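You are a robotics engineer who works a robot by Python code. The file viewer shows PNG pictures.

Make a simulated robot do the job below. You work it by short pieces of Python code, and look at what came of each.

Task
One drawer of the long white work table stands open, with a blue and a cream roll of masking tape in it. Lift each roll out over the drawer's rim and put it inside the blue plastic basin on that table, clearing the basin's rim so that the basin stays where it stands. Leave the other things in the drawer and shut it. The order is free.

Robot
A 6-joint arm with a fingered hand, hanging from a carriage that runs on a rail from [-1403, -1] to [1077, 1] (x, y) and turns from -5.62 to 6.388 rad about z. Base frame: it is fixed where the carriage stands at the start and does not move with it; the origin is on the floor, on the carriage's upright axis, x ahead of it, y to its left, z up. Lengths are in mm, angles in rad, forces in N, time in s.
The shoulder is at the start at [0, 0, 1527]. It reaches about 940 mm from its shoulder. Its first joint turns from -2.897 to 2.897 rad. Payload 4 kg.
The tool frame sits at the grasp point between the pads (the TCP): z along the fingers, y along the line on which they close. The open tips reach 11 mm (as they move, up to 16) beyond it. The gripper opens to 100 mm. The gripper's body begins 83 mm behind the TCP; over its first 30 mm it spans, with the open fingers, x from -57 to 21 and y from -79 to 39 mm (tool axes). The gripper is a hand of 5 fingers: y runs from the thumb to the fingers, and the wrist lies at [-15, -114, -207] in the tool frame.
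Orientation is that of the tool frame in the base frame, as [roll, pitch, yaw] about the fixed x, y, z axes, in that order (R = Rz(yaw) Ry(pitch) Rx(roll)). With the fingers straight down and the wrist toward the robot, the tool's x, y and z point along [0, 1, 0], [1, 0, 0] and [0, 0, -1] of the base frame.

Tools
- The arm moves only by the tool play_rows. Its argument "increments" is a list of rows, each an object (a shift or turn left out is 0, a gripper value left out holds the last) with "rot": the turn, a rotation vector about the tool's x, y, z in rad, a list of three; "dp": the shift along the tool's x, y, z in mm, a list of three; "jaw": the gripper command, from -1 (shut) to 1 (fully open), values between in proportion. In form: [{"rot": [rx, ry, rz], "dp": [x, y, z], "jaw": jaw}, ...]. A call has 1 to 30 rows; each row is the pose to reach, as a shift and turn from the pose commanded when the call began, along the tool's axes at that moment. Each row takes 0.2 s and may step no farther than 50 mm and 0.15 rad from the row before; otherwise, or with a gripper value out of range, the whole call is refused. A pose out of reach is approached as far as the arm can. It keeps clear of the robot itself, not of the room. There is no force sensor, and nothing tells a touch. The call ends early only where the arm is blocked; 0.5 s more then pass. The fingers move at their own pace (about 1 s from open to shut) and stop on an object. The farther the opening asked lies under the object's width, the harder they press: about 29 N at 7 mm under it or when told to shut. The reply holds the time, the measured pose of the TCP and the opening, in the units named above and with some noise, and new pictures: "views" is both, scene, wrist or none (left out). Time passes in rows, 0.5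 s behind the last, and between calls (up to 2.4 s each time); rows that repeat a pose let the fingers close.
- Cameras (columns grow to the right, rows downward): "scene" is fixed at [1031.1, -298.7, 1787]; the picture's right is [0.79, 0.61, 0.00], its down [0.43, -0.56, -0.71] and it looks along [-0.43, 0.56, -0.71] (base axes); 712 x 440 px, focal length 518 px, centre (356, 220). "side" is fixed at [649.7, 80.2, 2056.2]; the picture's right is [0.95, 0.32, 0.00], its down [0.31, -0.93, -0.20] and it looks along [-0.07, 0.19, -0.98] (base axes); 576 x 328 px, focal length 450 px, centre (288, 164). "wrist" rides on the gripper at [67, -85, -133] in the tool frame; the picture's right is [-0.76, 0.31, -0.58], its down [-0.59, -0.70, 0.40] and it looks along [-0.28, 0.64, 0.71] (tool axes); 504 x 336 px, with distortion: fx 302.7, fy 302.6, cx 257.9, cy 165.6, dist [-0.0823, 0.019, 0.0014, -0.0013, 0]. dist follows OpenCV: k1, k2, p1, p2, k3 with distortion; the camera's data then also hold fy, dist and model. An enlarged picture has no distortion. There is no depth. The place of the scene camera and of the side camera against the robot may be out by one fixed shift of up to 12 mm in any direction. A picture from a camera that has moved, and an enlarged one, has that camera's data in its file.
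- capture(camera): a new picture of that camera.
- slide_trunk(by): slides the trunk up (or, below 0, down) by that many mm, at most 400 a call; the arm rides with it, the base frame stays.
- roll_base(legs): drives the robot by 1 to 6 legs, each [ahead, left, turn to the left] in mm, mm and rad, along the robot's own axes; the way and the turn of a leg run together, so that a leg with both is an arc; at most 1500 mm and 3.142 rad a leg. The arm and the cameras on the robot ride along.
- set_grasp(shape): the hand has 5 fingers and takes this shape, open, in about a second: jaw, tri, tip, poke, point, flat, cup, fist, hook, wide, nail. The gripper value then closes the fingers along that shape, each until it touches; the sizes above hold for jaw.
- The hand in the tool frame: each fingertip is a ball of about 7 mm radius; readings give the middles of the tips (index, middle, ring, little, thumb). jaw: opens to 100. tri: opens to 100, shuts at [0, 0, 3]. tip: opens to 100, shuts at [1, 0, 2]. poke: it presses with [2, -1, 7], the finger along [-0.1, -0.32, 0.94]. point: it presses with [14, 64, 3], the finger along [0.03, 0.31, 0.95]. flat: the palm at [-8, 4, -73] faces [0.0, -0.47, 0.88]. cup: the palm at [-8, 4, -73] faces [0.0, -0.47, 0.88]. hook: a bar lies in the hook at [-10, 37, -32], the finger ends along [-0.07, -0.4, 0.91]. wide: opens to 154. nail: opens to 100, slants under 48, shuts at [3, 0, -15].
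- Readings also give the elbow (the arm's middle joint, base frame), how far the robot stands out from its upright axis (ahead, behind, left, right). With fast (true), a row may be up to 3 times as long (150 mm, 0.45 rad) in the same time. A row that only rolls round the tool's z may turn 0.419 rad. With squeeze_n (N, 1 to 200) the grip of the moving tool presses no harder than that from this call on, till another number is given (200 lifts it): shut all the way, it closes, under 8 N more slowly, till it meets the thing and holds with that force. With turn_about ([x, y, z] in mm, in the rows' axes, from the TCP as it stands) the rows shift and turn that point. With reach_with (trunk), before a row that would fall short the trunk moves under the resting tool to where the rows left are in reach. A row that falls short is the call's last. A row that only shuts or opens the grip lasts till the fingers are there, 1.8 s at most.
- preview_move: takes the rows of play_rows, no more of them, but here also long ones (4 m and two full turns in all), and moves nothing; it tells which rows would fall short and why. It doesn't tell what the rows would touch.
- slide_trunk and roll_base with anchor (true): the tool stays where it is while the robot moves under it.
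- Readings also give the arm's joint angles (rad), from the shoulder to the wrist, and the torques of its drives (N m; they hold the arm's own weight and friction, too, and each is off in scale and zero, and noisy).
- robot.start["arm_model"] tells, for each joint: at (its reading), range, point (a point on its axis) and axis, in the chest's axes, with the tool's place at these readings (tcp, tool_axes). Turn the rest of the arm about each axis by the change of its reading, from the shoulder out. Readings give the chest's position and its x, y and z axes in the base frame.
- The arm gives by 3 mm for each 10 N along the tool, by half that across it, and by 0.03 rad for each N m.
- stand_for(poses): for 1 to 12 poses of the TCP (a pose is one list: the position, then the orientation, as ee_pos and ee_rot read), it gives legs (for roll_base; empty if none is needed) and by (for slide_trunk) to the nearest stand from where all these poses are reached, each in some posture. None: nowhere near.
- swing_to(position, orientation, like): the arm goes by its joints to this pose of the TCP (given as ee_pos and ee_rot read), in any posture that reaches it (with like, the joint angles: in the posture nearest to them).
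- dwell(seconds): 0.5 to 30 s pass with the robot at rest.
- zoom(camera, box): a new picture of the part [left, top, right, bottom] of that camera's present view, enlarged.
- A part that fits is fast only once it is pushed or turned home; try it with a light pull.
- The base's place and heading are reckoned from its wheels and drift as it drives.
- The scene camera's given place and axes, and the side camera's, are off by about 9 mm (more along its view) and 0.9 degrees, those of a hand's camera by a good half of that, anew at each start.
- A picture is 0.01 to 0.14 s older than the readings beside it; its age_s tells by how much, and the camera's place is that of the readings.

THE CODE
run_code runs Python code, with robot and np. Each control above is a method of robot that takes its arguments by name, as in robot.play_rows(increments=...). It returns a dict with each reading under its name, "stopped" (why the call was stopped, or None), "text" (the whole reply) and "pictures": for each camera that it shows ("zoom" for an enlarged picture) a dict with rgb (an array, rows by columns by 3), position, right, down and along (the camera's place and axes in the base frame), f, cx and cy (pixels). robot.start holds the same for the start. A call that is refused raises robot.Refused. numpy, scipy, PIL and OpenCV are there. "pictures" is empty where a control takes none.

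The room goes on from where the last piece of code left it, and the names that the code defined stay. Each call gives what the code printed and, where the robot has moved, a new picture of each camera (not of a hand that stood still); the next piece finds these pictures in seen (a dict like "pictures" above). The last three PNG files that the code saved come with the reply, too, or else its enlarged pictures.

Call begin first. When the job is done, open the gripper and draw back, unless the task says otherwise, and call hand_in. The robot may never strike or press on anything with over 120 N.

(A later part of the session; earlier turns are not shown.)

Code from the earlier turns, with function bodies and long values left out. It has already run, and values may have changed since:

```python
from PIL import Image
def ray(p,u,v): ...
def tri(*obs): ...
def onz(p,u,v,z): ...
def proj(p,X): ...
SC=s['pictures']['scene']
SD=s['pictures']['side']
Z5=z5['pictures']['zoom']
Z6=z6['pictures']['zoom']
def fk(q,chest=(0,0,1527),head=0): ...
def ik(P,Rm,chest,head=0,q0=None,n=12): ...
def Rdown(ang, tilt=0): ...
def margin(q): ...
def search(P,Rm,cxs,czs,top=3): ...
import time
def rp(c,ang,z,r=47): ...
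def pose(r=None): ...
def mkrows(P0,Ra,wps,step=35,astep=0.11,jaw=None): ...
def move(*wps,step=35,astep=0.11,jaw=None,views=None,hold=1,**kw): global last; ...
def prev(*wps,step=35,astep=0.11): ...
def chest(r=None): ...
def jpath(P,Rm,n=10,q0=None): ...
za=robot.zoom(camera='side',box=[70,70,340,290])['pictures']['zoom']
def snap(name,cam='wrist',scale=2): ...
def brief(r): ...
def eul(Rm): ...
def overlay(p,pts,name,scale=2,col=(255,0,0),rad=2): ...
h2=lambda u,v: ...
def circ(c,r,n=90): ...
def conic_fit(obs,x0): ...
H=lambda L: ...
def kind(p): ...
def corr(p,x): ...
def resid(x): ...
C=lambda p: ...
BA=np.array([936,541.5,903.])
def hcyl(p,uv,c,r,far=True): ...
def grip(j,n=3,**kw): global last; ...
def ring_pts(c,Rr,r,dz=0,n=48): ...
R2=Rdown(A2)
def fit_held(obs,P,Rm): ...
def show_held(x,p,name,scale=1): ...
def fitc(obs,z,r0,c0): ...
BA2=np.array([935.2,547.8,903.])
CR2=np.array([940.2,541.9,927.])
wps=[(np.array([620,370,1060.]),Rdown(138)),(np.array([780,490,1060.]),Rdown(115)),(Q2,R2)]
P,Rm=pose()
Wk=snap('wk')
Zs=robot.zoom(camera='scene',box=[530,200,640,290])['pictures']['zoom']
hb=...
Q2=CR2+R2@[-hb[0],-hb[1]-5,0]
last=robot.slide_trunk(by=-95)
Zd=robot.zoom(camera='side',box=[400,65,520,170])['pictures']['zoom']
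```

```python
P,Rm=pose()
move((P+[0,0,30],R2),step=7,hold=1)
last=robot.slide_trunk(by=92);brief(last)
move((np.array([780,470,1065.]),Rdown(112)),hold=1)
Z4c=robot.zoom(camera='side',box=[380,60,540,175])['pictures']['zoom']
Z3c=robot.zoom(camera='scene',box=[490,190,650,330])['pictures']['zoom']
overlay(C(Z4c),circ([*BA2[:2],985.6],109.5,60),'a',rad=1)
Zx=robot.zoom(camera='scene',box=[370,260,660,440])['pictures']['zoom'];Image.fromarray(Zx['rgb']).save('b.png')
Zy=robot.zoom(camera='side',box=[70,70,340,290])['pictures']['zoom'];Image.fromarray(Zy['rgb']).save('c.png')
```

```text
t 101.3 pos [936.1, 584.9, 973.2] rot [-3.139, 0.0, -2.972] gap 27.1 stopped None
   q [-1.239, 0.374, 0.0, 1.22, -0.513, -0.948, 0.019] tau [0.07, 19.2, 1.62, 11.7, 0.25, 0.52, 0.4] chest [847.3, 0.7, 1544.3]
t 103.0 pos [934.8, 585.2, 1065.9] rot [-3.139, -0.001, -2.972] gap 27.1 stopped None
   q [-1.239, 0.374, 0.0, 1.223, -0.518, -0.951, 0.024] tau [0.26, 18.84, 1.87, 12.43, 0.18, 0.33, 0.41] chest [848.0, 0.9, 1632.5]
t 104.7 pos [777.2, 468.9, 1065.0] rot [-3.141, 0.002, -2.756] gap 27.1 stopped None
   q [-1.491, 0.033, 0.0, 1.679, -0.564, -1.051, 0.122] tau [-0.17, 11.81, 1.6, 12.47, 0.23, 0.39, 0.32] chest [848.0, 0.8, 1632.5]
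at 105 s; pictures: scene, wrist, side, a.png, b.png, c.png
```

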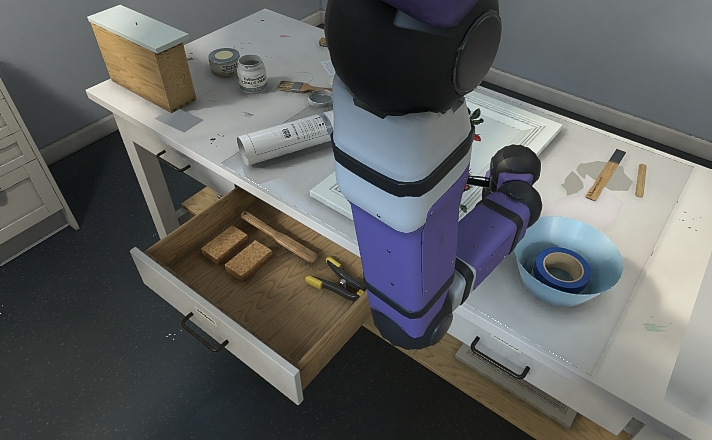

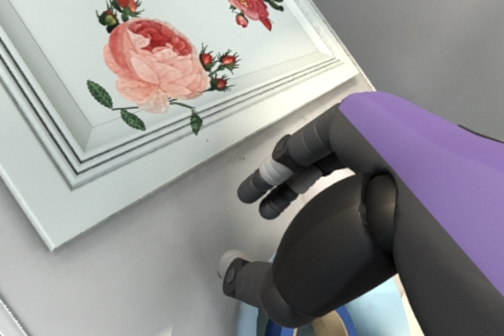

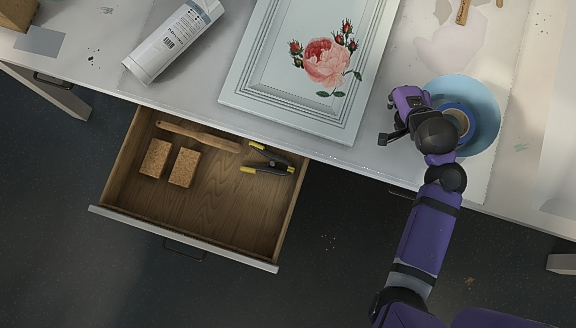

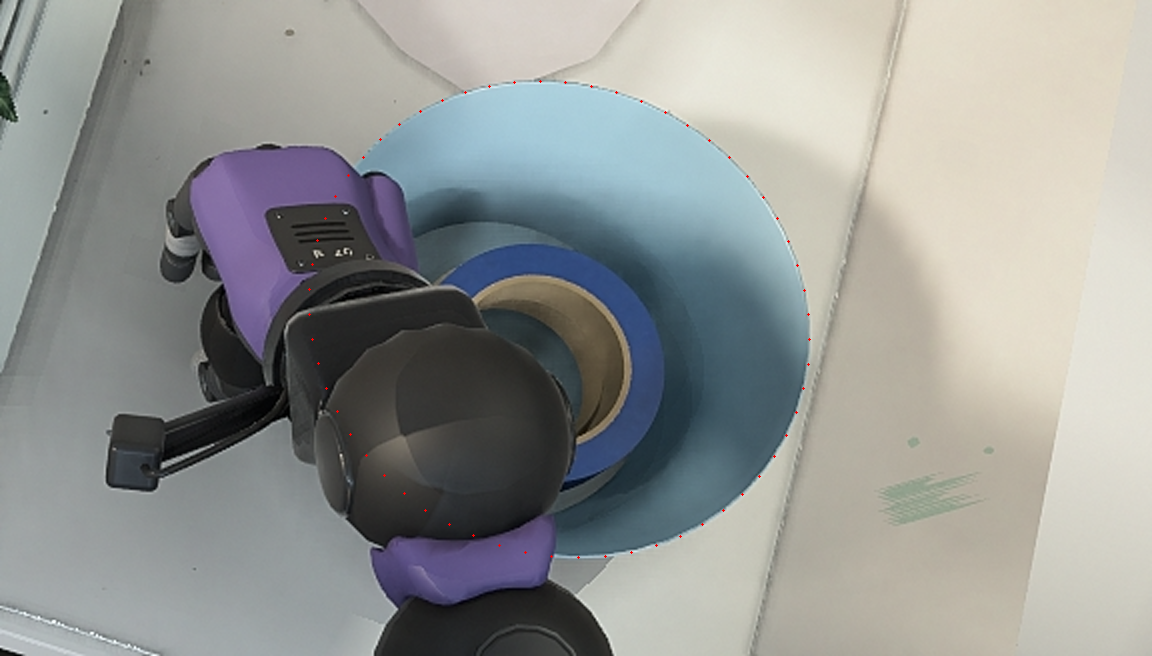

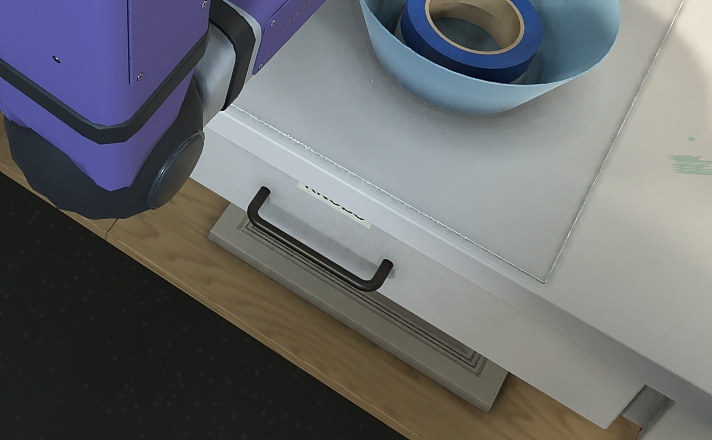

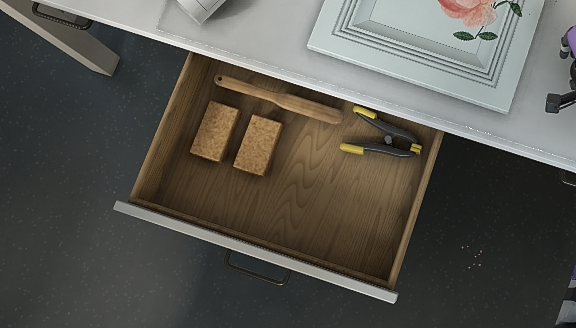

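```python
for z in (785,789,793):
    print(z,'nb bar',onz(C(Zx),255,214,z),onz(C(Zx),369,285,z),'feet',onz(C(Zx),265,190,z),onz(C(Zx),388,263,z))
print('own bar',onz(C(Z6),184,222,789),onz(C(Z6),263,285,789),'feet',onz(C(Z6),206,200,789),onz(C(Z6),290,266,789))
print('nb front bottom corner',onz(C(Zx),607,428,740))
print('nb bar tri',tri((C(SD),390,191),(C(SC),473.5,347)))
res=[]
for ang in (90,105,120):
  for tilt in (-25,-40):
    Rm=Rdown(ang,tilt)
    for cx in (500,600,700,848):
      for cz in (1250,1350,1450):
        ys=np.linspace(350,-70,8);qs=[];q=[-2.2,0.2,0,1.2,0.3,-0.4,0]
        for y in ys:
            so=ik(np.array([350,y,785.]),Rm,(cx,0,cz),q0=q)
            if not so:break
            q=so[0];qs.append(q)
        if len(qs)==len(ys):
            qs=np.array(qs);res.append((min(min(margin(q) for q in qs),1.5-np.abs(qs[:,5]).max()),ang,tilt,cx,cz,qs[0],qs[-1],np.abs(np.diff(qs,axis=0)).max()))
res.sort(key=lambda t:-t[0])
for r_ in res[:12]:print(r_)
```

```text
785 nb bar [857.44 358.71 785.  ] [968.97 357.07 785.  ] feet [852.5  386.72 785.  ] [972.99 386.86 785.  ]
789 nb bar [858.12 356.1  789.  ] [969.2  354.46 789.  ] feet [853.2  383.99 789.  ] [973.2  384.14 789.  ]
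793 nb bar [858.8  353.49 793.  ] [969.43 351.86 793.  ] feet [853.9  381.27 793.  ] [973.42 381.41 793.  ]
own bar [305.37   4.08 789.  ] [417.2    4.47 789.  ] feet [301.86  33.52 789.  ] [421.57  33.35 789.  ]
nb front bottom corner [1178.47  387.62  740.  ]
nb bar tri (array([858.86, 350.53, 799.03]), array([0.03, 0.03]))
(np.float64(0.3012011583046196), 120, -40, 500, 1450, array([-1.44, -0.29,  0.  ,  1.23, -0.66,  0.28, -0.38]), array([-1.69, -0.84,  0.  ,  0.98, -0.83,  1.03, -0.85]), np.float64(0.8486344082316868))
(np.float64(0.09965426639964892), 120, -25, 500, 1450, array([-1.62, -0.33,  0.  ,  1.49, -0.42, -0.12, -0.18]), array([-1.57, -1.05,  0.  ,  1.41, -0.56,  0.58, -0.6 ]), np.float64(0.6657273796858356))
at 105 s; pictures: none, as the robot has not moved
```

```python
res=[];t=time.time()
for ang in (90,110,130,150):
  for tilt in (-20,-35,-50):
    Rm=Rdown(ang,tilt)
    for cx in (350,450,550,700,850):
      for cz in (1250,1350,1420):
        ys=np.linspace(-60,370,9)
        for q in ik(np.array([350,ys[0],785.]),Rm,(cx,0,cz),n=3):
          qs=[q]
          for y in ys[1:]:
            so=ik(np.array([350,y,785.]),Rm,(cx,0,cz),q0=q)
            if not so:break
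            q=so[0];qs.append(q)
          if len(qs)==len(ys):
            qs=np.array(qs);res.append((round(float(min(min(margin(q) for q in qs),1.5-np.abs(qs[:,5]).max())),2),ang,tilt,cx,cz,qs[0],qs[-1],round(float(np.abs(np.diff(qs,axis=0)).max()),2)))
res.sort(key=lambda t:-t[0])
for r_ in res[:30]:print(r_)
print(time.time()-t)
```

```text
41.23930287361145
at 105 s; pictures: none, as the robot has not moved
```

```python
res=[];t=time.time()
for ang in (90,105):
  for tilt in (-25,-35):
    Rm=Rdown(ang,tilt)
    for cx in (365,420,480,560):
      for cz in (1470,1510,1550):
        ys=np.linspace(370,-50,15);q=np.array([-1.57,-0.2,0,1.1,0,0.3,0]);qs=[]
        for y in ys:
            so=ik(np.array([350,y,785.]),Rm,(cx,0,cz),q0=q)
            if not so:break
            q=so[0];qs.append(q)
        if len(qs)==len(ys):
            qs=np.array(qs);res.append((round(float(min(min(margin(q) for q in qs),1.5-np.abs(qs[:,5]).max())),2),ang,tilt,cx,cz,qs[0],qs[-1],round(float(np.abs(np.diff(qs,axis=0)).max()),2)))
res.sort(key=lambda t:-t[0])
for r_ in res[:30]:print(r_)
print(time.time()-t)
```

```text
(0.4, 90, -25, 365, 1550, array([-1.57, -0.19,  0.  ,  0.99,  0.  ,  0.28,  0.  ]), array([-1.57, -0.76,  0.  ,  0.83, -0.  ,  1.01, -0.  ]), 0.09)
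(0.26, 90, -35, 365, 1510, array([-1.57, -0.25,  0.  ,  1.07,  0.  ,  0.44,  0.  ]), array([-1.57, -0.77,  0.  ,  0.79, -0.  ,  1.24, -0.  ]), 0.1)
(0.24, 90, -25, 365, 1510, array([-1.57, -0.28,  0.  ,  1.24,  0.  ,  0.12,  0.  ]), array([-1.57, -0.91,  0.  ,  1.12, -0.  ,  0.88, -0.  ]), 0.08)
(0.22, 90, -35, 365, 1470, array([-1.57, -0.34,  0.  ,  1.3 ,  0.  ,  0.3 ,  0.  ]), array([-1.57, -0.93,  0.  ,  1.09, -0.  ,  1.1 , -0.  ]), 0.08)
(0.11, 90, -25, 365, 1470, array([-1.57, -0.36,  0.  ,  1.45,  0.  , -0.01,  0.  ]), array([-1.57, -1.04,  0.  ,  1.33, -0.  ,  0.79, -0.  ]), 0.08)
6.198298454284668
at 105 s; pictures: none, as the robot has not moved
```

```python
res=[];t=time.time()
for ang in (115,130,145):
  for tilt in (-15,-30,-45):
    Rm=Rdown(ang,tilt)
    for cx in (760,848,940):
      for cz in (1380,1450,1520):
        ys=np.linspace(370,-40,10);q=np.array([-0.8,0.1,0,1.1,0,0.0,0]);qs=[]
        for y in ys:
            so=ik(np.array([350,y,785.]),Rm,(cx,0,cz),head=np.pi/2,q0=q)
            if not so:break
            q=so[0];qs.append(q)
        if len(qs)==len(ys):
            qs=np.array(qs);res.append((round(float(min(min(margin(q) for q in qs),1.5-np.abs(qs[:,5]).max())),2),ang,tilt,cx,cz,qs[0],qs[-1],round(float(np.abs(np.diff(qs,axis=0)).max()),2)))
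res.sort(key=lambda t:-t[0])
for r_ in res[:40]:print(r_)
print(time.time()-t)
```

```text
(0.57, 145, -15, 940, 1380, array([-1.  ,  0.56,  0.  ,  0.72,  0.04, -0.37,  0.01]), array([-1.97,  0.38,  0.  ,  0.99,  0.9 , -0.55,  0.19]), 0.17)
(0.55, 145, -15, 848, 1450, array([-0.88,  0.37,  0.  ,  0.79, -0.07, -0.26, -0.03]), array([-2.07,  0.18,  0.  ,  1.04,  0.92, -0.48,  0.35]), 0.16)
(0.53, 145, -15, 760, 1520, array([-0.71,  0.32,  0.  ,  0.61, -0.2 , -0.04, -0.15]), array([-2.22,  0.07,  0.  ,  0.91,  0.94, -0.38,  0.61]), 0.21)
(0.48, 145, -30, 940, 1380, array([-1.01,  0.48,  0.  ,  0.69,  0.04, -0.  ,  0.02]), array([-2.05,  0.4 ,  0.  ,  0.79,  0.99, -0.2 ,  0.35]), 0.17)
(0.4, 145, -15, 848, 1380, array([-0.88,  0.27,  0.  ,  1.17, -0.08, -0.54, -0.01]), array([-2.08,  0.13,  0.  ,  1.35,  1.07, -0.62,  0.09]), 0.16)
(0.4, 145, -30, 848, 1450, array([-0.87,  0.35,  0.  ,  0.66, -0.09,  0.16, -0.05]), array([-2.18,  0.26,  0.  ,  0.71,  1.06, -0.14,  0.57]), 0.18)
(0.39, 145, -15, 760, 1450, array([-0.71,  0.15,  0.  ,  1.12, -0.21, -0.37, -0.08]), array([-2.24, -0.04,  0.  ,  1.3 ,  1.08, -0.54,  0.34]), 0.22)
(0.38, 130, -15, 940, 1380, array([-1.13,  0.61,  0.  ,  0.62,  0.36, -0.35,  0.15]), array([-2.03,  0.6 ,  0.  ,  0.59,  1.09, -0.53,  0.43]), 0.16)
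(0.37, 130, -15, 760, 1520, array([-0.89,  0.29,  0.  ,  0.66,  0.15, -0.05,  0.11]), array([-2.27,  0.27,  0.  ,  0.58,  1.09, -0.48,  0.84]), 0.18)
(0.35, 130, -15, 848, 1450, array([-1.03,  0.39,  0.  ,  0.77,  0.27, -0.27,  0.14]), array([-2.13,  0.37,  0.  ,  0.72,  1.12, -0.52,  0.55]), 0.14)
(0.32, 145, -30, 848, 1380, array([-0.87,  0.2 ,  0.  ,  1.12, -0.09, -0.16, -0.02]), array([-2.19,  0.13,  0.  ,  1.18,  1.14, -0.3 ,  0.26]), 0.17)
(0.22, 145, -30, 760, 1450, array([-0.67,  0.12,  0.  ,  0.99, -0.27,  0.04, -0.13]), array([-2.39,  0.03,  0.  ,  1.  ,  1.24, -0.27,  0.55]), 0.25)
(0.21, 145, -15, 760, 1380, array([-0.7 ,  0.09,  0.  ,  1.42, -0.25, -0.6 , -0.02]), array([-2.25, -0.07,  0.  ,  1.59,  1.26, -0.65,  0.06]), 0.22)
(0.19, 145, -45, 848, 1380, array([-0.86,  0.21,  0.  ,  0.92, -0.11,  0.3 , -0.05]), array([-2.27,  0.24,  0.  ,  0.77,  1.28,  0.02,  0.54]), 0.19)
(0.15, 130, -15, 760, 1450, array([-0.89,  0.13,  0.  ,  1.14,  0.16, -0.37,  0.06]), array([-2.29,  0.13,  0.  ,  1.08,  1.32, -0.62,  0.46]), 0.19)
(0.14, 130, -15, 848, 1380, array([-1.03,  0.29,  0.  ,  1.15,  0.31, -0.54,  0.05]), array([-2.14,  0.3 ,  0.  ,  1.11,  1.32, -0.63,  0.2 ]), 0.14)
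(0.12, 145, -30, 760, 1380, array([-0.66,  0.02,  0.  ,  1.35, -0.28, -0.21, -0.06]), array([-2.4 , -0.06,  0.  ,  1.39,  1.34, -0.36,  0.25]), 0.26)
(0.08, 130, -30, 848, 1380, array([-1.07,  0.22,  0.  ,  1.09,  0.35, -0.16,  0.09]), array([-2.24,  0.36,  0.  ,  0.8 ,  1.38, -0.36,  0.44]), 0.16)
(0.06, 130, -30, 760, 1450, array([-0.92,  0.1 ,  0.  ,  1.02,  0.2 ,  0.04,  0.1 ]), array([-2.41,  0.28,  0.  ,  0.59,  1.41, -0.4 ,  0.76]), 0.21)
(0.02, 115, -15, 760, 1450, array([-1.06,  0.19,  0.  ,  1.05,  0.52, -0.39,  0.2 ]), array([-2.29,  0.33,  0.  ,  0.75,  1.44, -0.7 ,  0.63]), 0.16)
(0.01, 115, -15, 848, 1380, array([-1.17,  0.38,  0.  ,  1.01,  0.65, -0.52,  0.14]), array([-2.16,  0.51,  0.  ,  0.73,  1.46, -0.67,  0.42]), 0.16)
11.146274089813232
at 105 s; pictures: none, as the robot has not moved
```

```python
last=robot.set_grasp(shape='fist');print(last['fingertips'],last['finger_gap'])
last=robot.roll_base(legs=[[120,0,0],[0,0,1.571]]);brief(last);print(last['robot x, y, heading'],last['chest axes'],last['fingertips'])
```

```text
[[4.9, -16.0, -41.9], [-9.6, -17.0, -41.4], [-24.3, -21.0, -42.8], [-35.1, -18.3, -48.1], [21.5, 18.9, -18.2]] 0.1
t 111.4 pos [499.6, -81.3, 1064.0] rot [-3.139, 0.001, -1.159] gap 0.1 stopped None
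   q [-1.492, 0.033, 0.0, 1.679, -0.564, -1.051, 0.124] tau [0.46, 11.87, 1.36, 11.8, 0.31, 0.5, 0.44] chest [967.2, 1.7, 1633.8]
[968.6, -0.8, 1.601] [[-0.0299, 0.9996, 0.0], [-0.9996, -0.0299, 0.0], [0.0, 0.0, 1.0]] [[4.5, -16.1, -45.1], [-9.8, -19.2, -45.0], [-23.5, -21.0, -50.2], [-33.5, -19.2, -54.6], [21.0, 17.2, -17.5]]
at 111 s; pictures: scene, wrist, side
```

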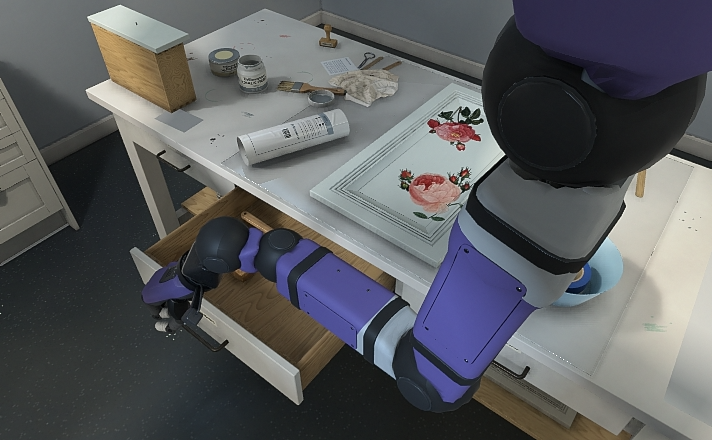

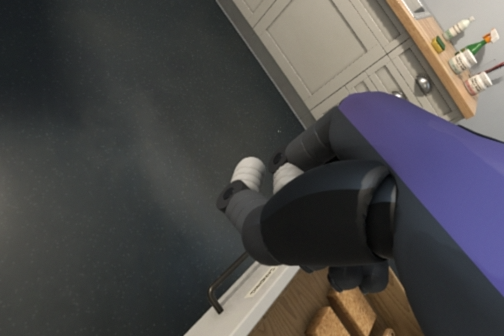

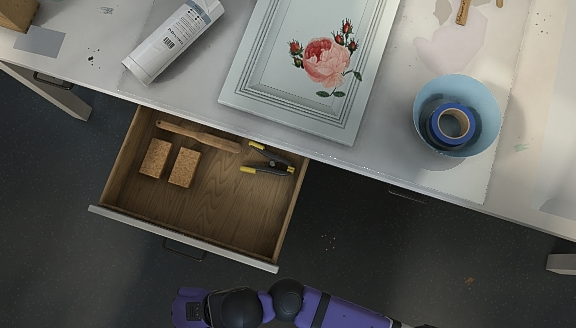

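```python
c,h=chest();print(c,h)
RP=Rdown(138,-30)
q=np.array([-2.1,0.2,0,0.8,1.0,-0.2,0.5])
for y in (-70,0,100,200,300,380):
    so=ik(np.array([495,y,785.]),RP,(c[0],c[1],1445),h,q0=q)
    if so:
        q=so[0];pts_=fk(q,(c[0],c[1],1445),h)[2];print(y,q,'elb',pts_[3].round(),'j5',pts_[4].round(),'j6',pts_[5].round())
    else: print(y,'none')
wps=jpath((495,-60,975),RP,n=6);print([w[0].round() for w in wps]);prev(*wps)
```

```text
[ 967.2    1.7 1633.8] 1.6006993753662753
-70 [-2.3   0.41  0.    0.43  1.24 -0.25  0.76] elb [ 836. -124. 1119.] j5 [ 720. -235.  924.] j6 [ 655. -194.  907.]
0 [-2.14  0.2   0.    0.81  1.16 -0.22  0.56] elb [ 876.  -61. 1089.] j5 [ 718. -168.  924.] j6 [ 655. -124.  907.]
100 [-1.82  0.06  0.    1.04  0.91 -0.13  0.4 ] elb [ 911.  -15. 1077.] j5 [714. -72. 929.] j6 [655. -24. 907.]
200 [-1.44  0.03  0.    1.1   0.58 -0.04  0.25] elb [ 919.    6. 1075.] j5 [710.  27. 935.] j6 [655.  76. 907.]
300 [-1.09  0.11  0.    1.02  0.26  0.03  0.12] elb [ 897.   36. 1080.] j5 [708. 128. 939.] j6 [655. 176. 907.]
380 [-0.87  0.26  0.    0.82  0.06  0.09  0.03] elb [ 864.   84. 1096.] j5 [706. 209. 944.] j6 [655. 256. 907.]
qb [-2.28  0.36  0.    0.53  1.24 -0.25  0.7 ] zmin 933.5300529888896
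[array([ 470., -112., 1028.]), array([ 452., -127.,  989.]), array([ 447., -125.,  954.]), array([ 456., -109.,  934.]), array([473., -83., 939.]), array([495., -60., 975.])]
18 every row is in reach
fingertips at the last pose, as now bent (base frame): [[519.0, -87.0, 1006.0], [530.0, -78.0, 1005.0], [543.0, -72.0, 1008.0], [550.0, -64.0, 1013.0], [476.0, -71.0, 999.0]]
at 111 s; pictures: scene, wrist, side
```

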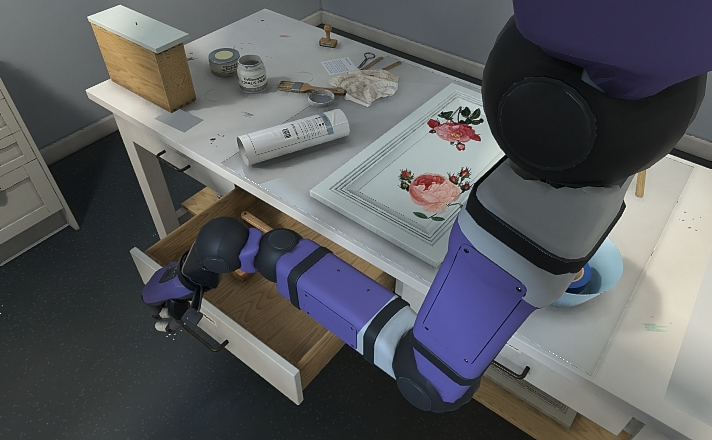

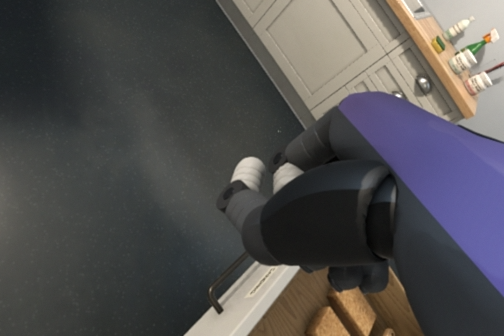

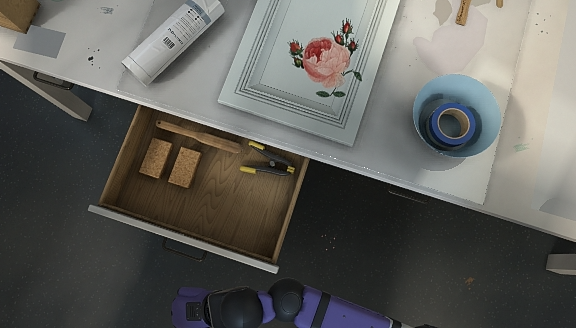

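```python
wps=jpath((490,-48,975),RP,n=6)
move(*wps,hold=2)
last=robot.slide_trunk(by=-150);brief(last)
Zs=robot.zoom(camera='scene',box=[150,270,370,440])['pictures']['zoom']
Zd=robot.zoom(camera='side',box=[150,220,340,328])['pictures']['zoom']
```

```text
qb [-2.25  0.34  0.    0.58  1.22 -0.24  0.67] zmin 937.834837052842
t 116.3 pos [489.6, -46.8, 975.8] rot [2.621, -0.004, -2.3] gap 0.1 stopped None
   q [-2.243, 0.318, 0.0, 0.618, 1.216, -0.243, 0.651] tau [0.13, 13.59, 1.72, 8.25, 1.2, 0.63, 0.27] chest [967.2, 1.7, 1633.8]
t 118.8 pos [489.7, -46.4, 827.1] rot [2.619, -0.004, -2.3] gap 0.1 stopped None
   q [-2.243, 0.321, 0.0, 0.609, 1.215, -0.241, 0.658] tau [0.3, 14.76, 2.12, 6.92, 1.17, 0.68, 0.45] chest [967.6, 1.0, 1485.2]
at 119 s; pictures: scene, wrist, side, 166_zoom.png, 167_zoom.png
```

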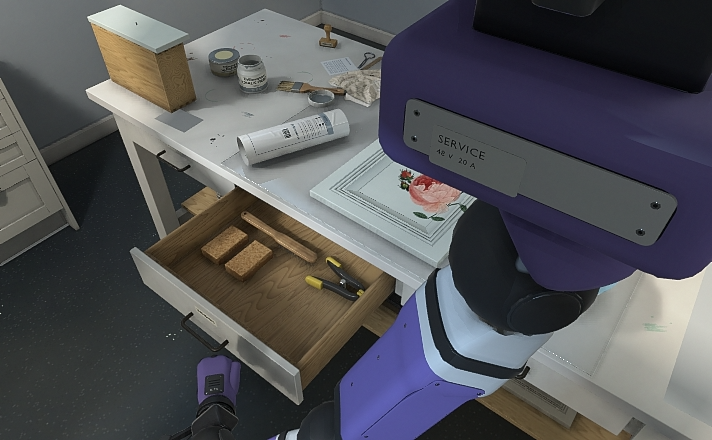

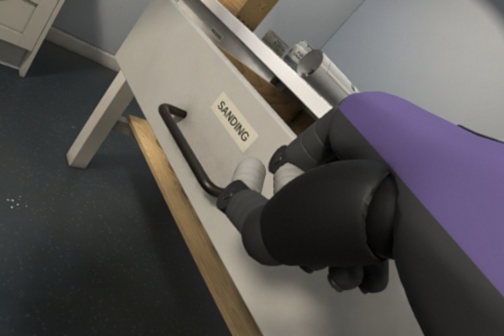

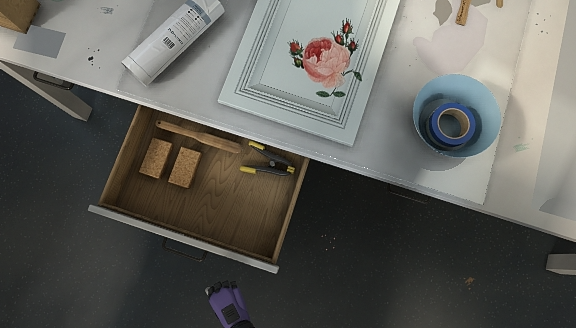

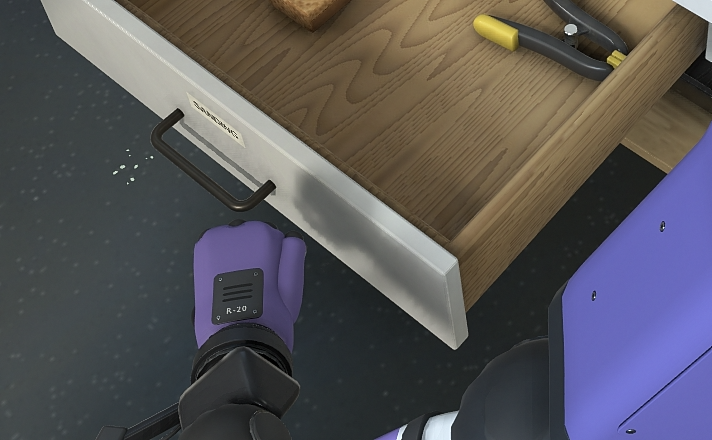

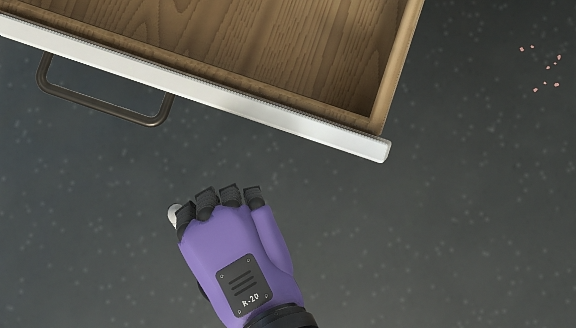

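```python
P,Rm=pose()
for n,uv in (('little',(258,186)),('ring',(235,184)),('middle',(212,186)),('index',(190,202)),('thumb',(172,206))):
    print(n,onz(C(Zd),*uv,855),onz(C(Zd),*uv,855)-P)
X,e=tri((C(Zd),245,285),(C(Zs),238,295));print('plate',X,e,Rm.T@(X-P))
last=robot.slide_trunk(by=-66);brief(last)
P,Rm=pose()
move((np.array([492,-15,762.]),RP),step=10,hold=2);tau0=np.array(last['joint torques'])
Zd=robot.zoom(camera='side',box=[150,220,340,328])['pictures']['zoom']
```

```text
little [529.68 -14.8  855.  ] [39.98 31.6  27.9 ]
ring [510.4  -19.35 855.  ] [20.7  27.05 27.9 ]
middle [492.23 -27.03 855.  ] [ 2.53 19.37 27.9 ]
index [478.88 -45.33 855.  ] [-10.82   1.07  27.9 ]
thumb [465.41 -53.2  855.  ] [-24.29  -6.8   27.9 ]
plate [551.92 -84.53 925.53] [0.1 0.1] [ -12.62  -13.06 -121.18]
t 120.3 pos [488.2, -47.7, 761.5] rot [2.621, -0.004, -2.3] gap 0.1 stopped None
   q [-2.241, 0.318, 0.0, 0.621, 1.215, -0.243, 0.651] tau [0.41, 14.35, 1.35, 6.6, 1.19, 0.59, 0.51] chest [966.2, 0.6, 1420.2]
t 121.5 pos [495.7, -13.9, 761.0] rot [2.616, 0.007, -2.308] gap 0.1 stopped None
   q [-2.176, 0.234, 0.0, 0.757, 1.19, -0.23, 0.576] tau [0.01, 13.62, 2.09, 7.91, 1.23, 0.57, 0.42] chest [966.3, 0.7, 1420.2]
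at 122 s; pictures: scene, wrist, side, 171_zoom.png
```

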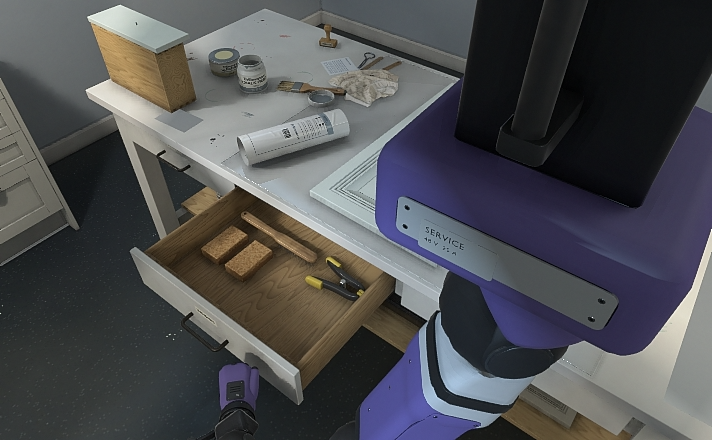

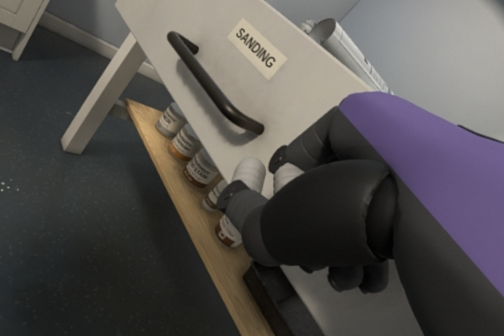

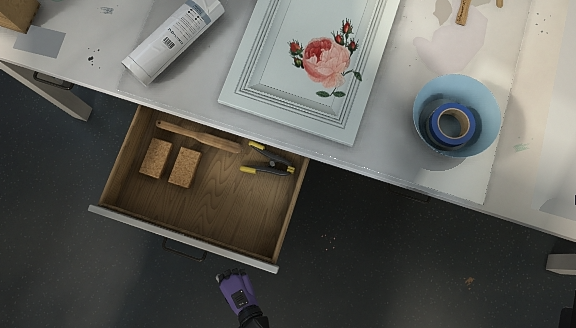

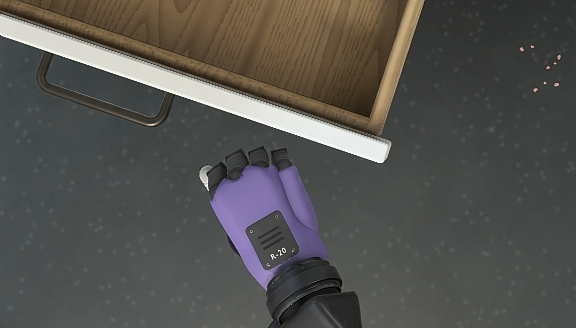

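```python
P,Rm=pose()
rows=mkrows(P,Rm,[(np.array([493,14,762.]),RP)],step=4)+mkrows(P,Rm,[(np.array([493,14,762.]),RP),(np.array([493,92,762.]),RP)],step=8)[4:]
print(len(rows))
last=robot.play_rows(increments=rows+[rows[-1]]);brief(last)
def handle_y(uv,p): return onz(C(p),*uv,789)
Zd=robot.zoom(camera='side',box=[90,150,330,290])['pictures']['zoom']
```

```text
18
t 125.8 pos [489.7, 90.9, 762.0] rot [2.616, -0.001, -2.308] gap 0.1 stopped None
   q [-1.848, 0.073, 0.0, 1.028, 0.934, -0.138, 0.407] tau [1.37, 9.93, 1.7, 9.7, 1.44, 0.8, 0.37] chest [966.3, 0.3, 1420.2]
at 126 s; pictures: scene, wrist, side, 174_zoom.png
```

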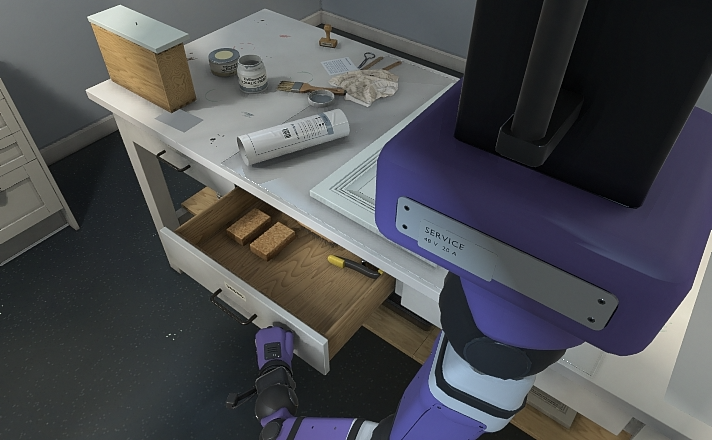

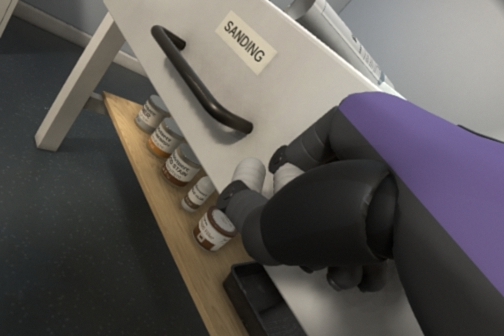

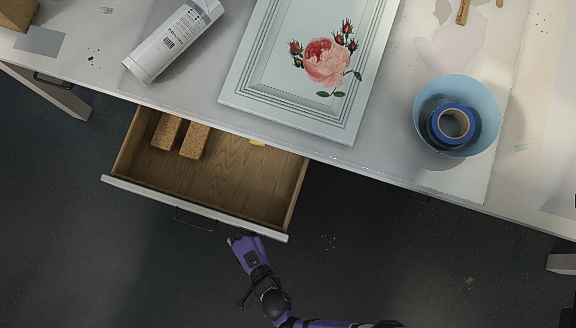

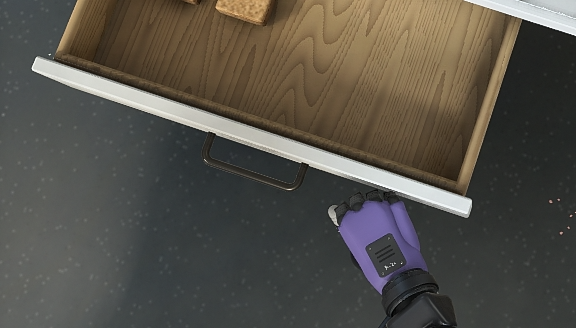

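```python
a0=onz(C(Z5),519,248,858);a1=onz(C(Zd),471,200,858);print(a0,a1,'travel',a1[1]-a0[1])
print(onz(C(Z5),219,197,789),onz(C(Zd),206,159,789))
yend=last['ee_pos'][1]+350.6-(a1[1]-a0[1]);print('TCP y at shut',yend)
move((np.array([491,yend-28,762.]),RP),step=9,hold=1)
Zs=robot.zoom(camera='scene',box=[180,170,420,340])['pictures']['zoom']
Zd=robot.zoom(camera='side',box=[110,80,350,220])['pictures']['zoom']
```

```text
[624.96  53.86 858.  ] [624.11 139.63 858.  ] travel 85.76548738973766
[304.39   3.66 789.  ] [304.7   90.52 789.  ]
TCP y at shut 355.73451261026236
t 131.6 pos [490.2, 327.8, 760.8] rot [2.618, 0.001, -2.306] gap 0.1 stopped None
   q [-1.011, 0.162, 0.0, 0.956, 0.188, 0.044, 0.089] tau [1.32, 15.21, 2.11, 11.56, 0.85, 0.8, 0.32] chest [966.2, 0.4, 1420.2]
at 132 s; pictures: scene, wrist, side, 177_zoom.png, 178_zoom.png
```

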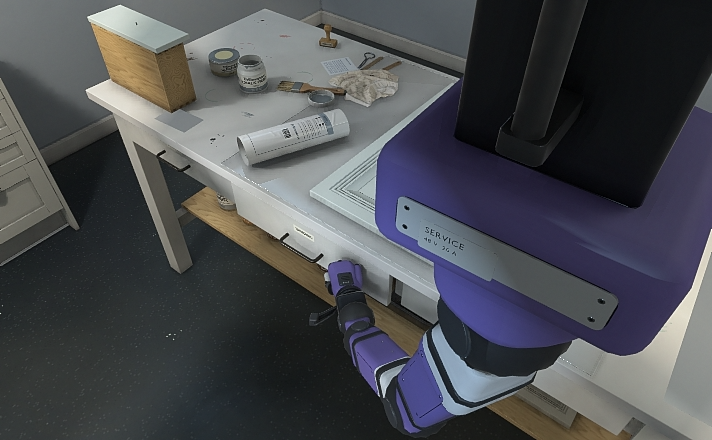

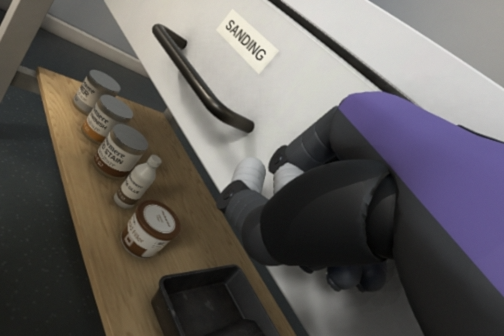

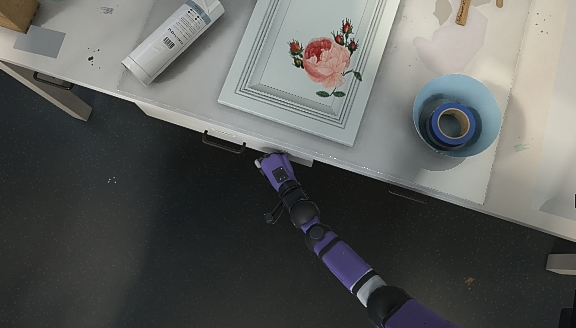

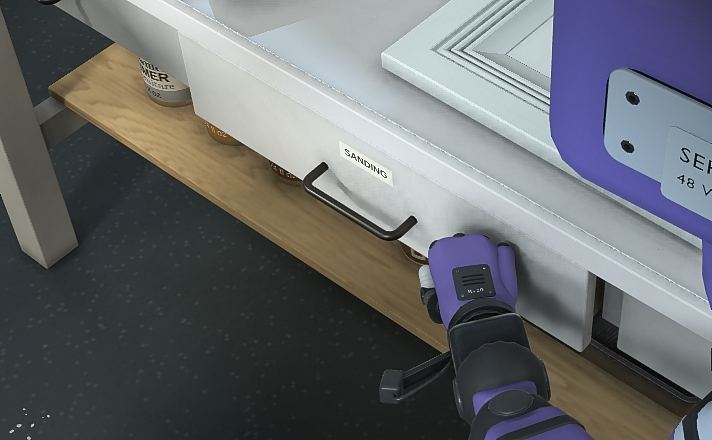

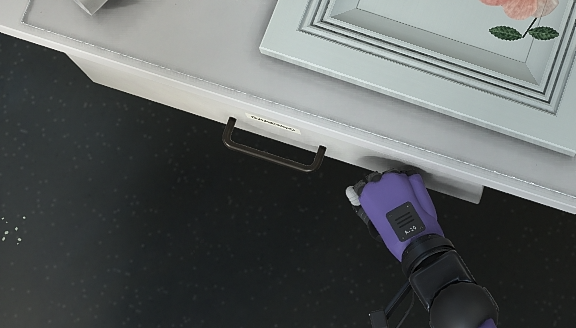

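```python
def stepy(d,n=2):
    global last
    last=robot.play_rows(increments=[{'dp':[float(x) for x in RP.T@[0,d*k/n,0]]} for k in range(1,n+1)])
    print(last['ee_pos'],last['joint torques'],last['stopped']);return last['joint torques'][0]
stepy(18,4)
for i in range(9):
    if abs(stepy(3,1))>5.5 or last['ee_pos'][1]>yend+8: break
Zs=robot.zoom(camera='scene',box=[180,170,420,340])['pictures']['zoom']
```

```text
[493.0, 345.6, 760.5] [1.44, 14.35, 1.84, 11.83, 0.86, 0.71, 0.36] None
[490.9, 348.6, 760.0] [1.56, 15.19, 1.56, 10.76, 0.75, 0.69, 0.35] None
[491.2, 350.0, 760.6] [2.15, 15.69, 1.76, 10.98, 0.96, 0.75, 0.31] None
[491.8, 353.6, 760.4] [1.6, 15.22, 1.9, 11.26, 1.23, 0.9, 0.38] None
[492.6, 355.1, 761.0] [2.43, 16.8, 1.85, 11.26, 1.46, 0.79, 0.51] None
[491.9, 354.1, 760.9] [3.82, 19.17, 2.06, 12.26, 1.89, 1.04, 0.44] None
[491.0, 356.7, 760.0] [5.14, 19.36, 1.77, 12.43, 2.26, 0.99, 0.4] None
[491.6, 356.9, 760.9] [5.98, 20.66, 1.46, 11.92, 2.87, 0.92, 0.34] None
at 136 s; pictures: scene, wrist, side, 188_zoom.png
```

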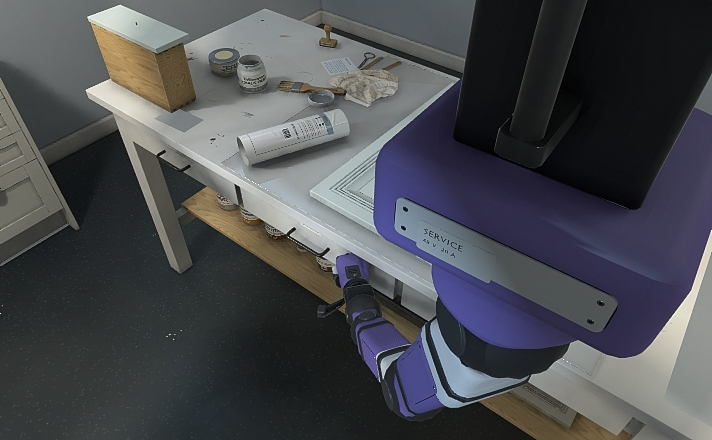

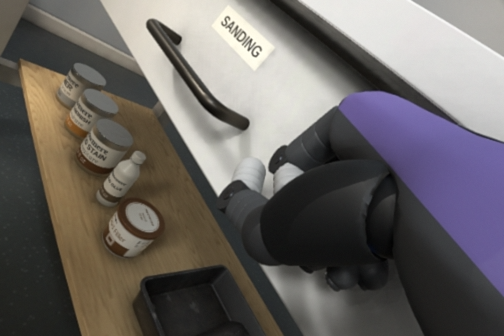

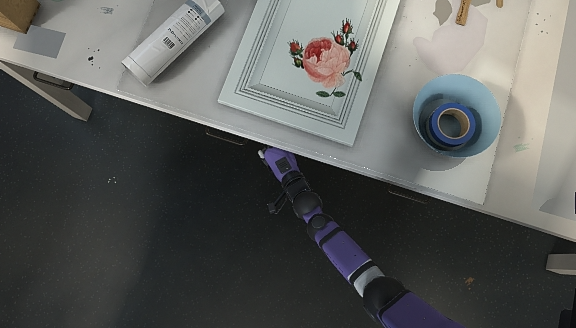

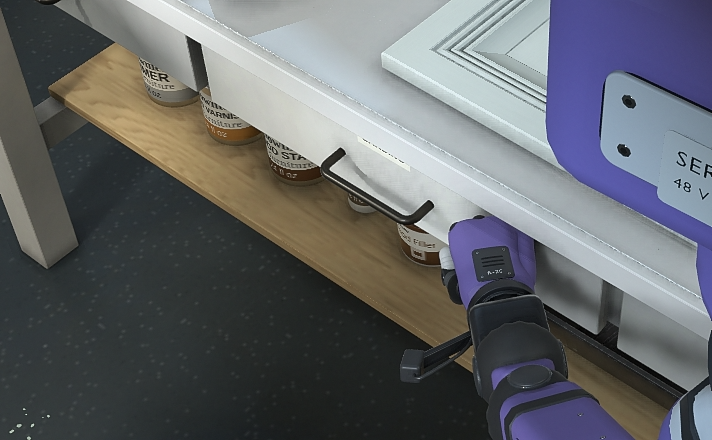

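```python
stepy(-40,4)
move((np.array([491,130,765.]),RP),step=25,hold=1)
last=robot.slide_trunk(by=210);brief(last)
last=robot.set_grasp(shape='jaw');grip(1,n=2);brief(last)
Zs=robot.zoom(camera='scene',box=[140,130,420,310])['pictures']['zoom']
Zd=robot.zoom(camera='side',box=[20,50,450,230])['pictures']['zoom']
Zb=robot.zoom(camera='side',box=[380,60,540,175])['pictures']['zoom']
print('rim',proj(C(Zb),[[*BA2[:2],985.6]]))
```

```text
[490.7, 328.5, 761.9] [0.85, 13.47, 1.87, 10.62, 0.29, 0.76, 0.4] None
t 139.8 pos [490.4, 129.0, 765.8] rot [2.617, 0.0, -2.301] gap 0.1 stopped None
   q [-1.709, 0.033, 0.0, 1.101, 0.81, -0.112, 0.337] tau [0.53, 9.5, 1.78, 10.39, 0.65, 0.69, 0.27] chest [965.8, 0.1, 1418.4]
t 142.9 pos [490.9, 129.9, 975.1] rot [2.617, -0.001, -2.301] gap 0.1 stopped None
   q [-1.705, 0.03, 0.0, 1.119, 0.808, -0.119, 0.328] tau [0.12, 9.24, 1.8, 11.04, 0.76, 0.69, 0.3] chest [967.4, 1.6, 1626.5]
gap 99.9 [[5.3, 55.9, 0.4], [-10.9, 56.8, 3.8], [-27.0, 57.0, -0.6], [-42.4, 54.3, -21.7], [-0.4, -57.6, 3.6]]
t 144.3 pos [490.9, 129.9, 975.0] rot [2.619, 0.001, -2.302] gap 99.9 stopped None
   q [-1.705, 0.03, 0.0, 1.119, 0.808, -0.119, 0.328] tau [0.49, 9.97, 1.6, 10.37, 0.82, 0.75, 0.45] chest [967.4, 1.6, 1626.5]
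rim [[279.01 156.76]]
at 144 s; pictures: scene, wrist, side, 195_zoom.png, 196_zoom.png, 197_zoom.png
```

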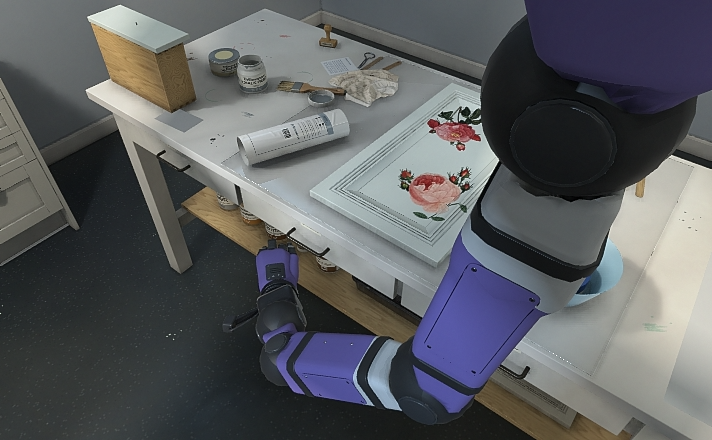

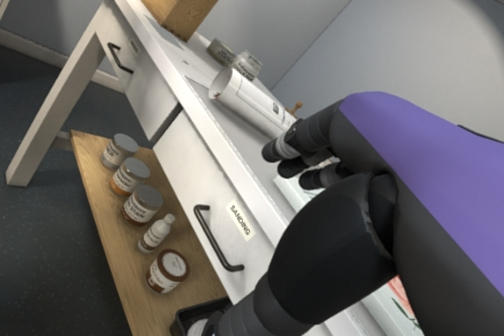

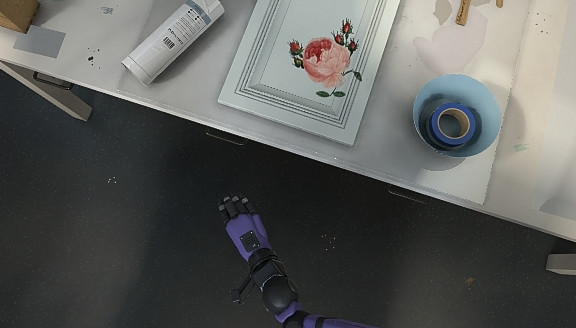

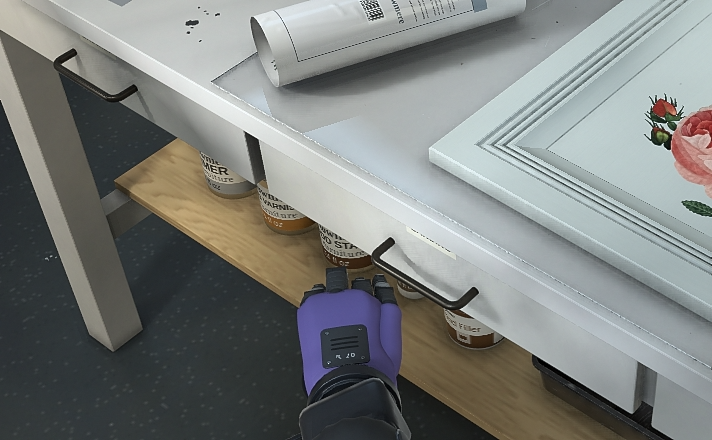

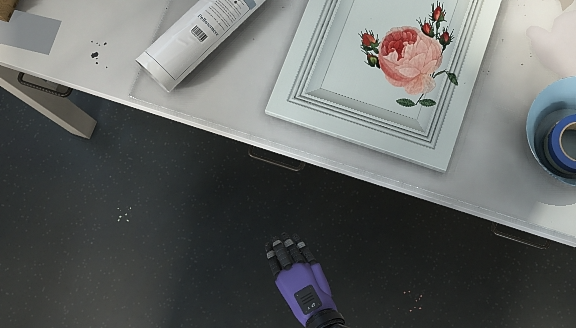

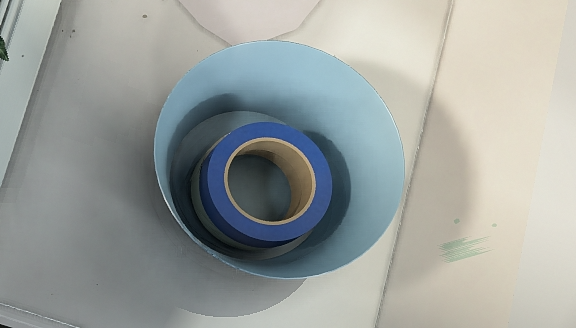

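```python
print('own feet',onz(C(Zs),390,241,789),onz(C(Zs),475,291,789))
print('left drawer feet',onz(C(Zs),73,52,789),onz(C(Zs),134,88,789))
print('rim',fitc([(Zb,[(154,152),(270,40),(405,170),(290,279)])],985.6,109,BA),'start',BA)
print('clamp tip start/before shutting',onz(C(za),343,147,785),onz(C(Zy),340,147,785))
```

```text
own feet [298.2  383.36 789.  ] [419.8  383.99 789.  ]
left drawer feet [-257.8   383.85  789.  ] [-136.91  384.22  789.  ]
rim (array([935.5 , 547.59, 109.85]), np.float64(0.008674031256572672)) start [936.  541.5 903. ]
clamp tip start/before shutting [436.42 283.51 785.  ] [430.89 281.7  785.  ]
at 144 s; pictures: none, as the robot has not moved
```

Request:
hand_in()

```text
Handed in.
```

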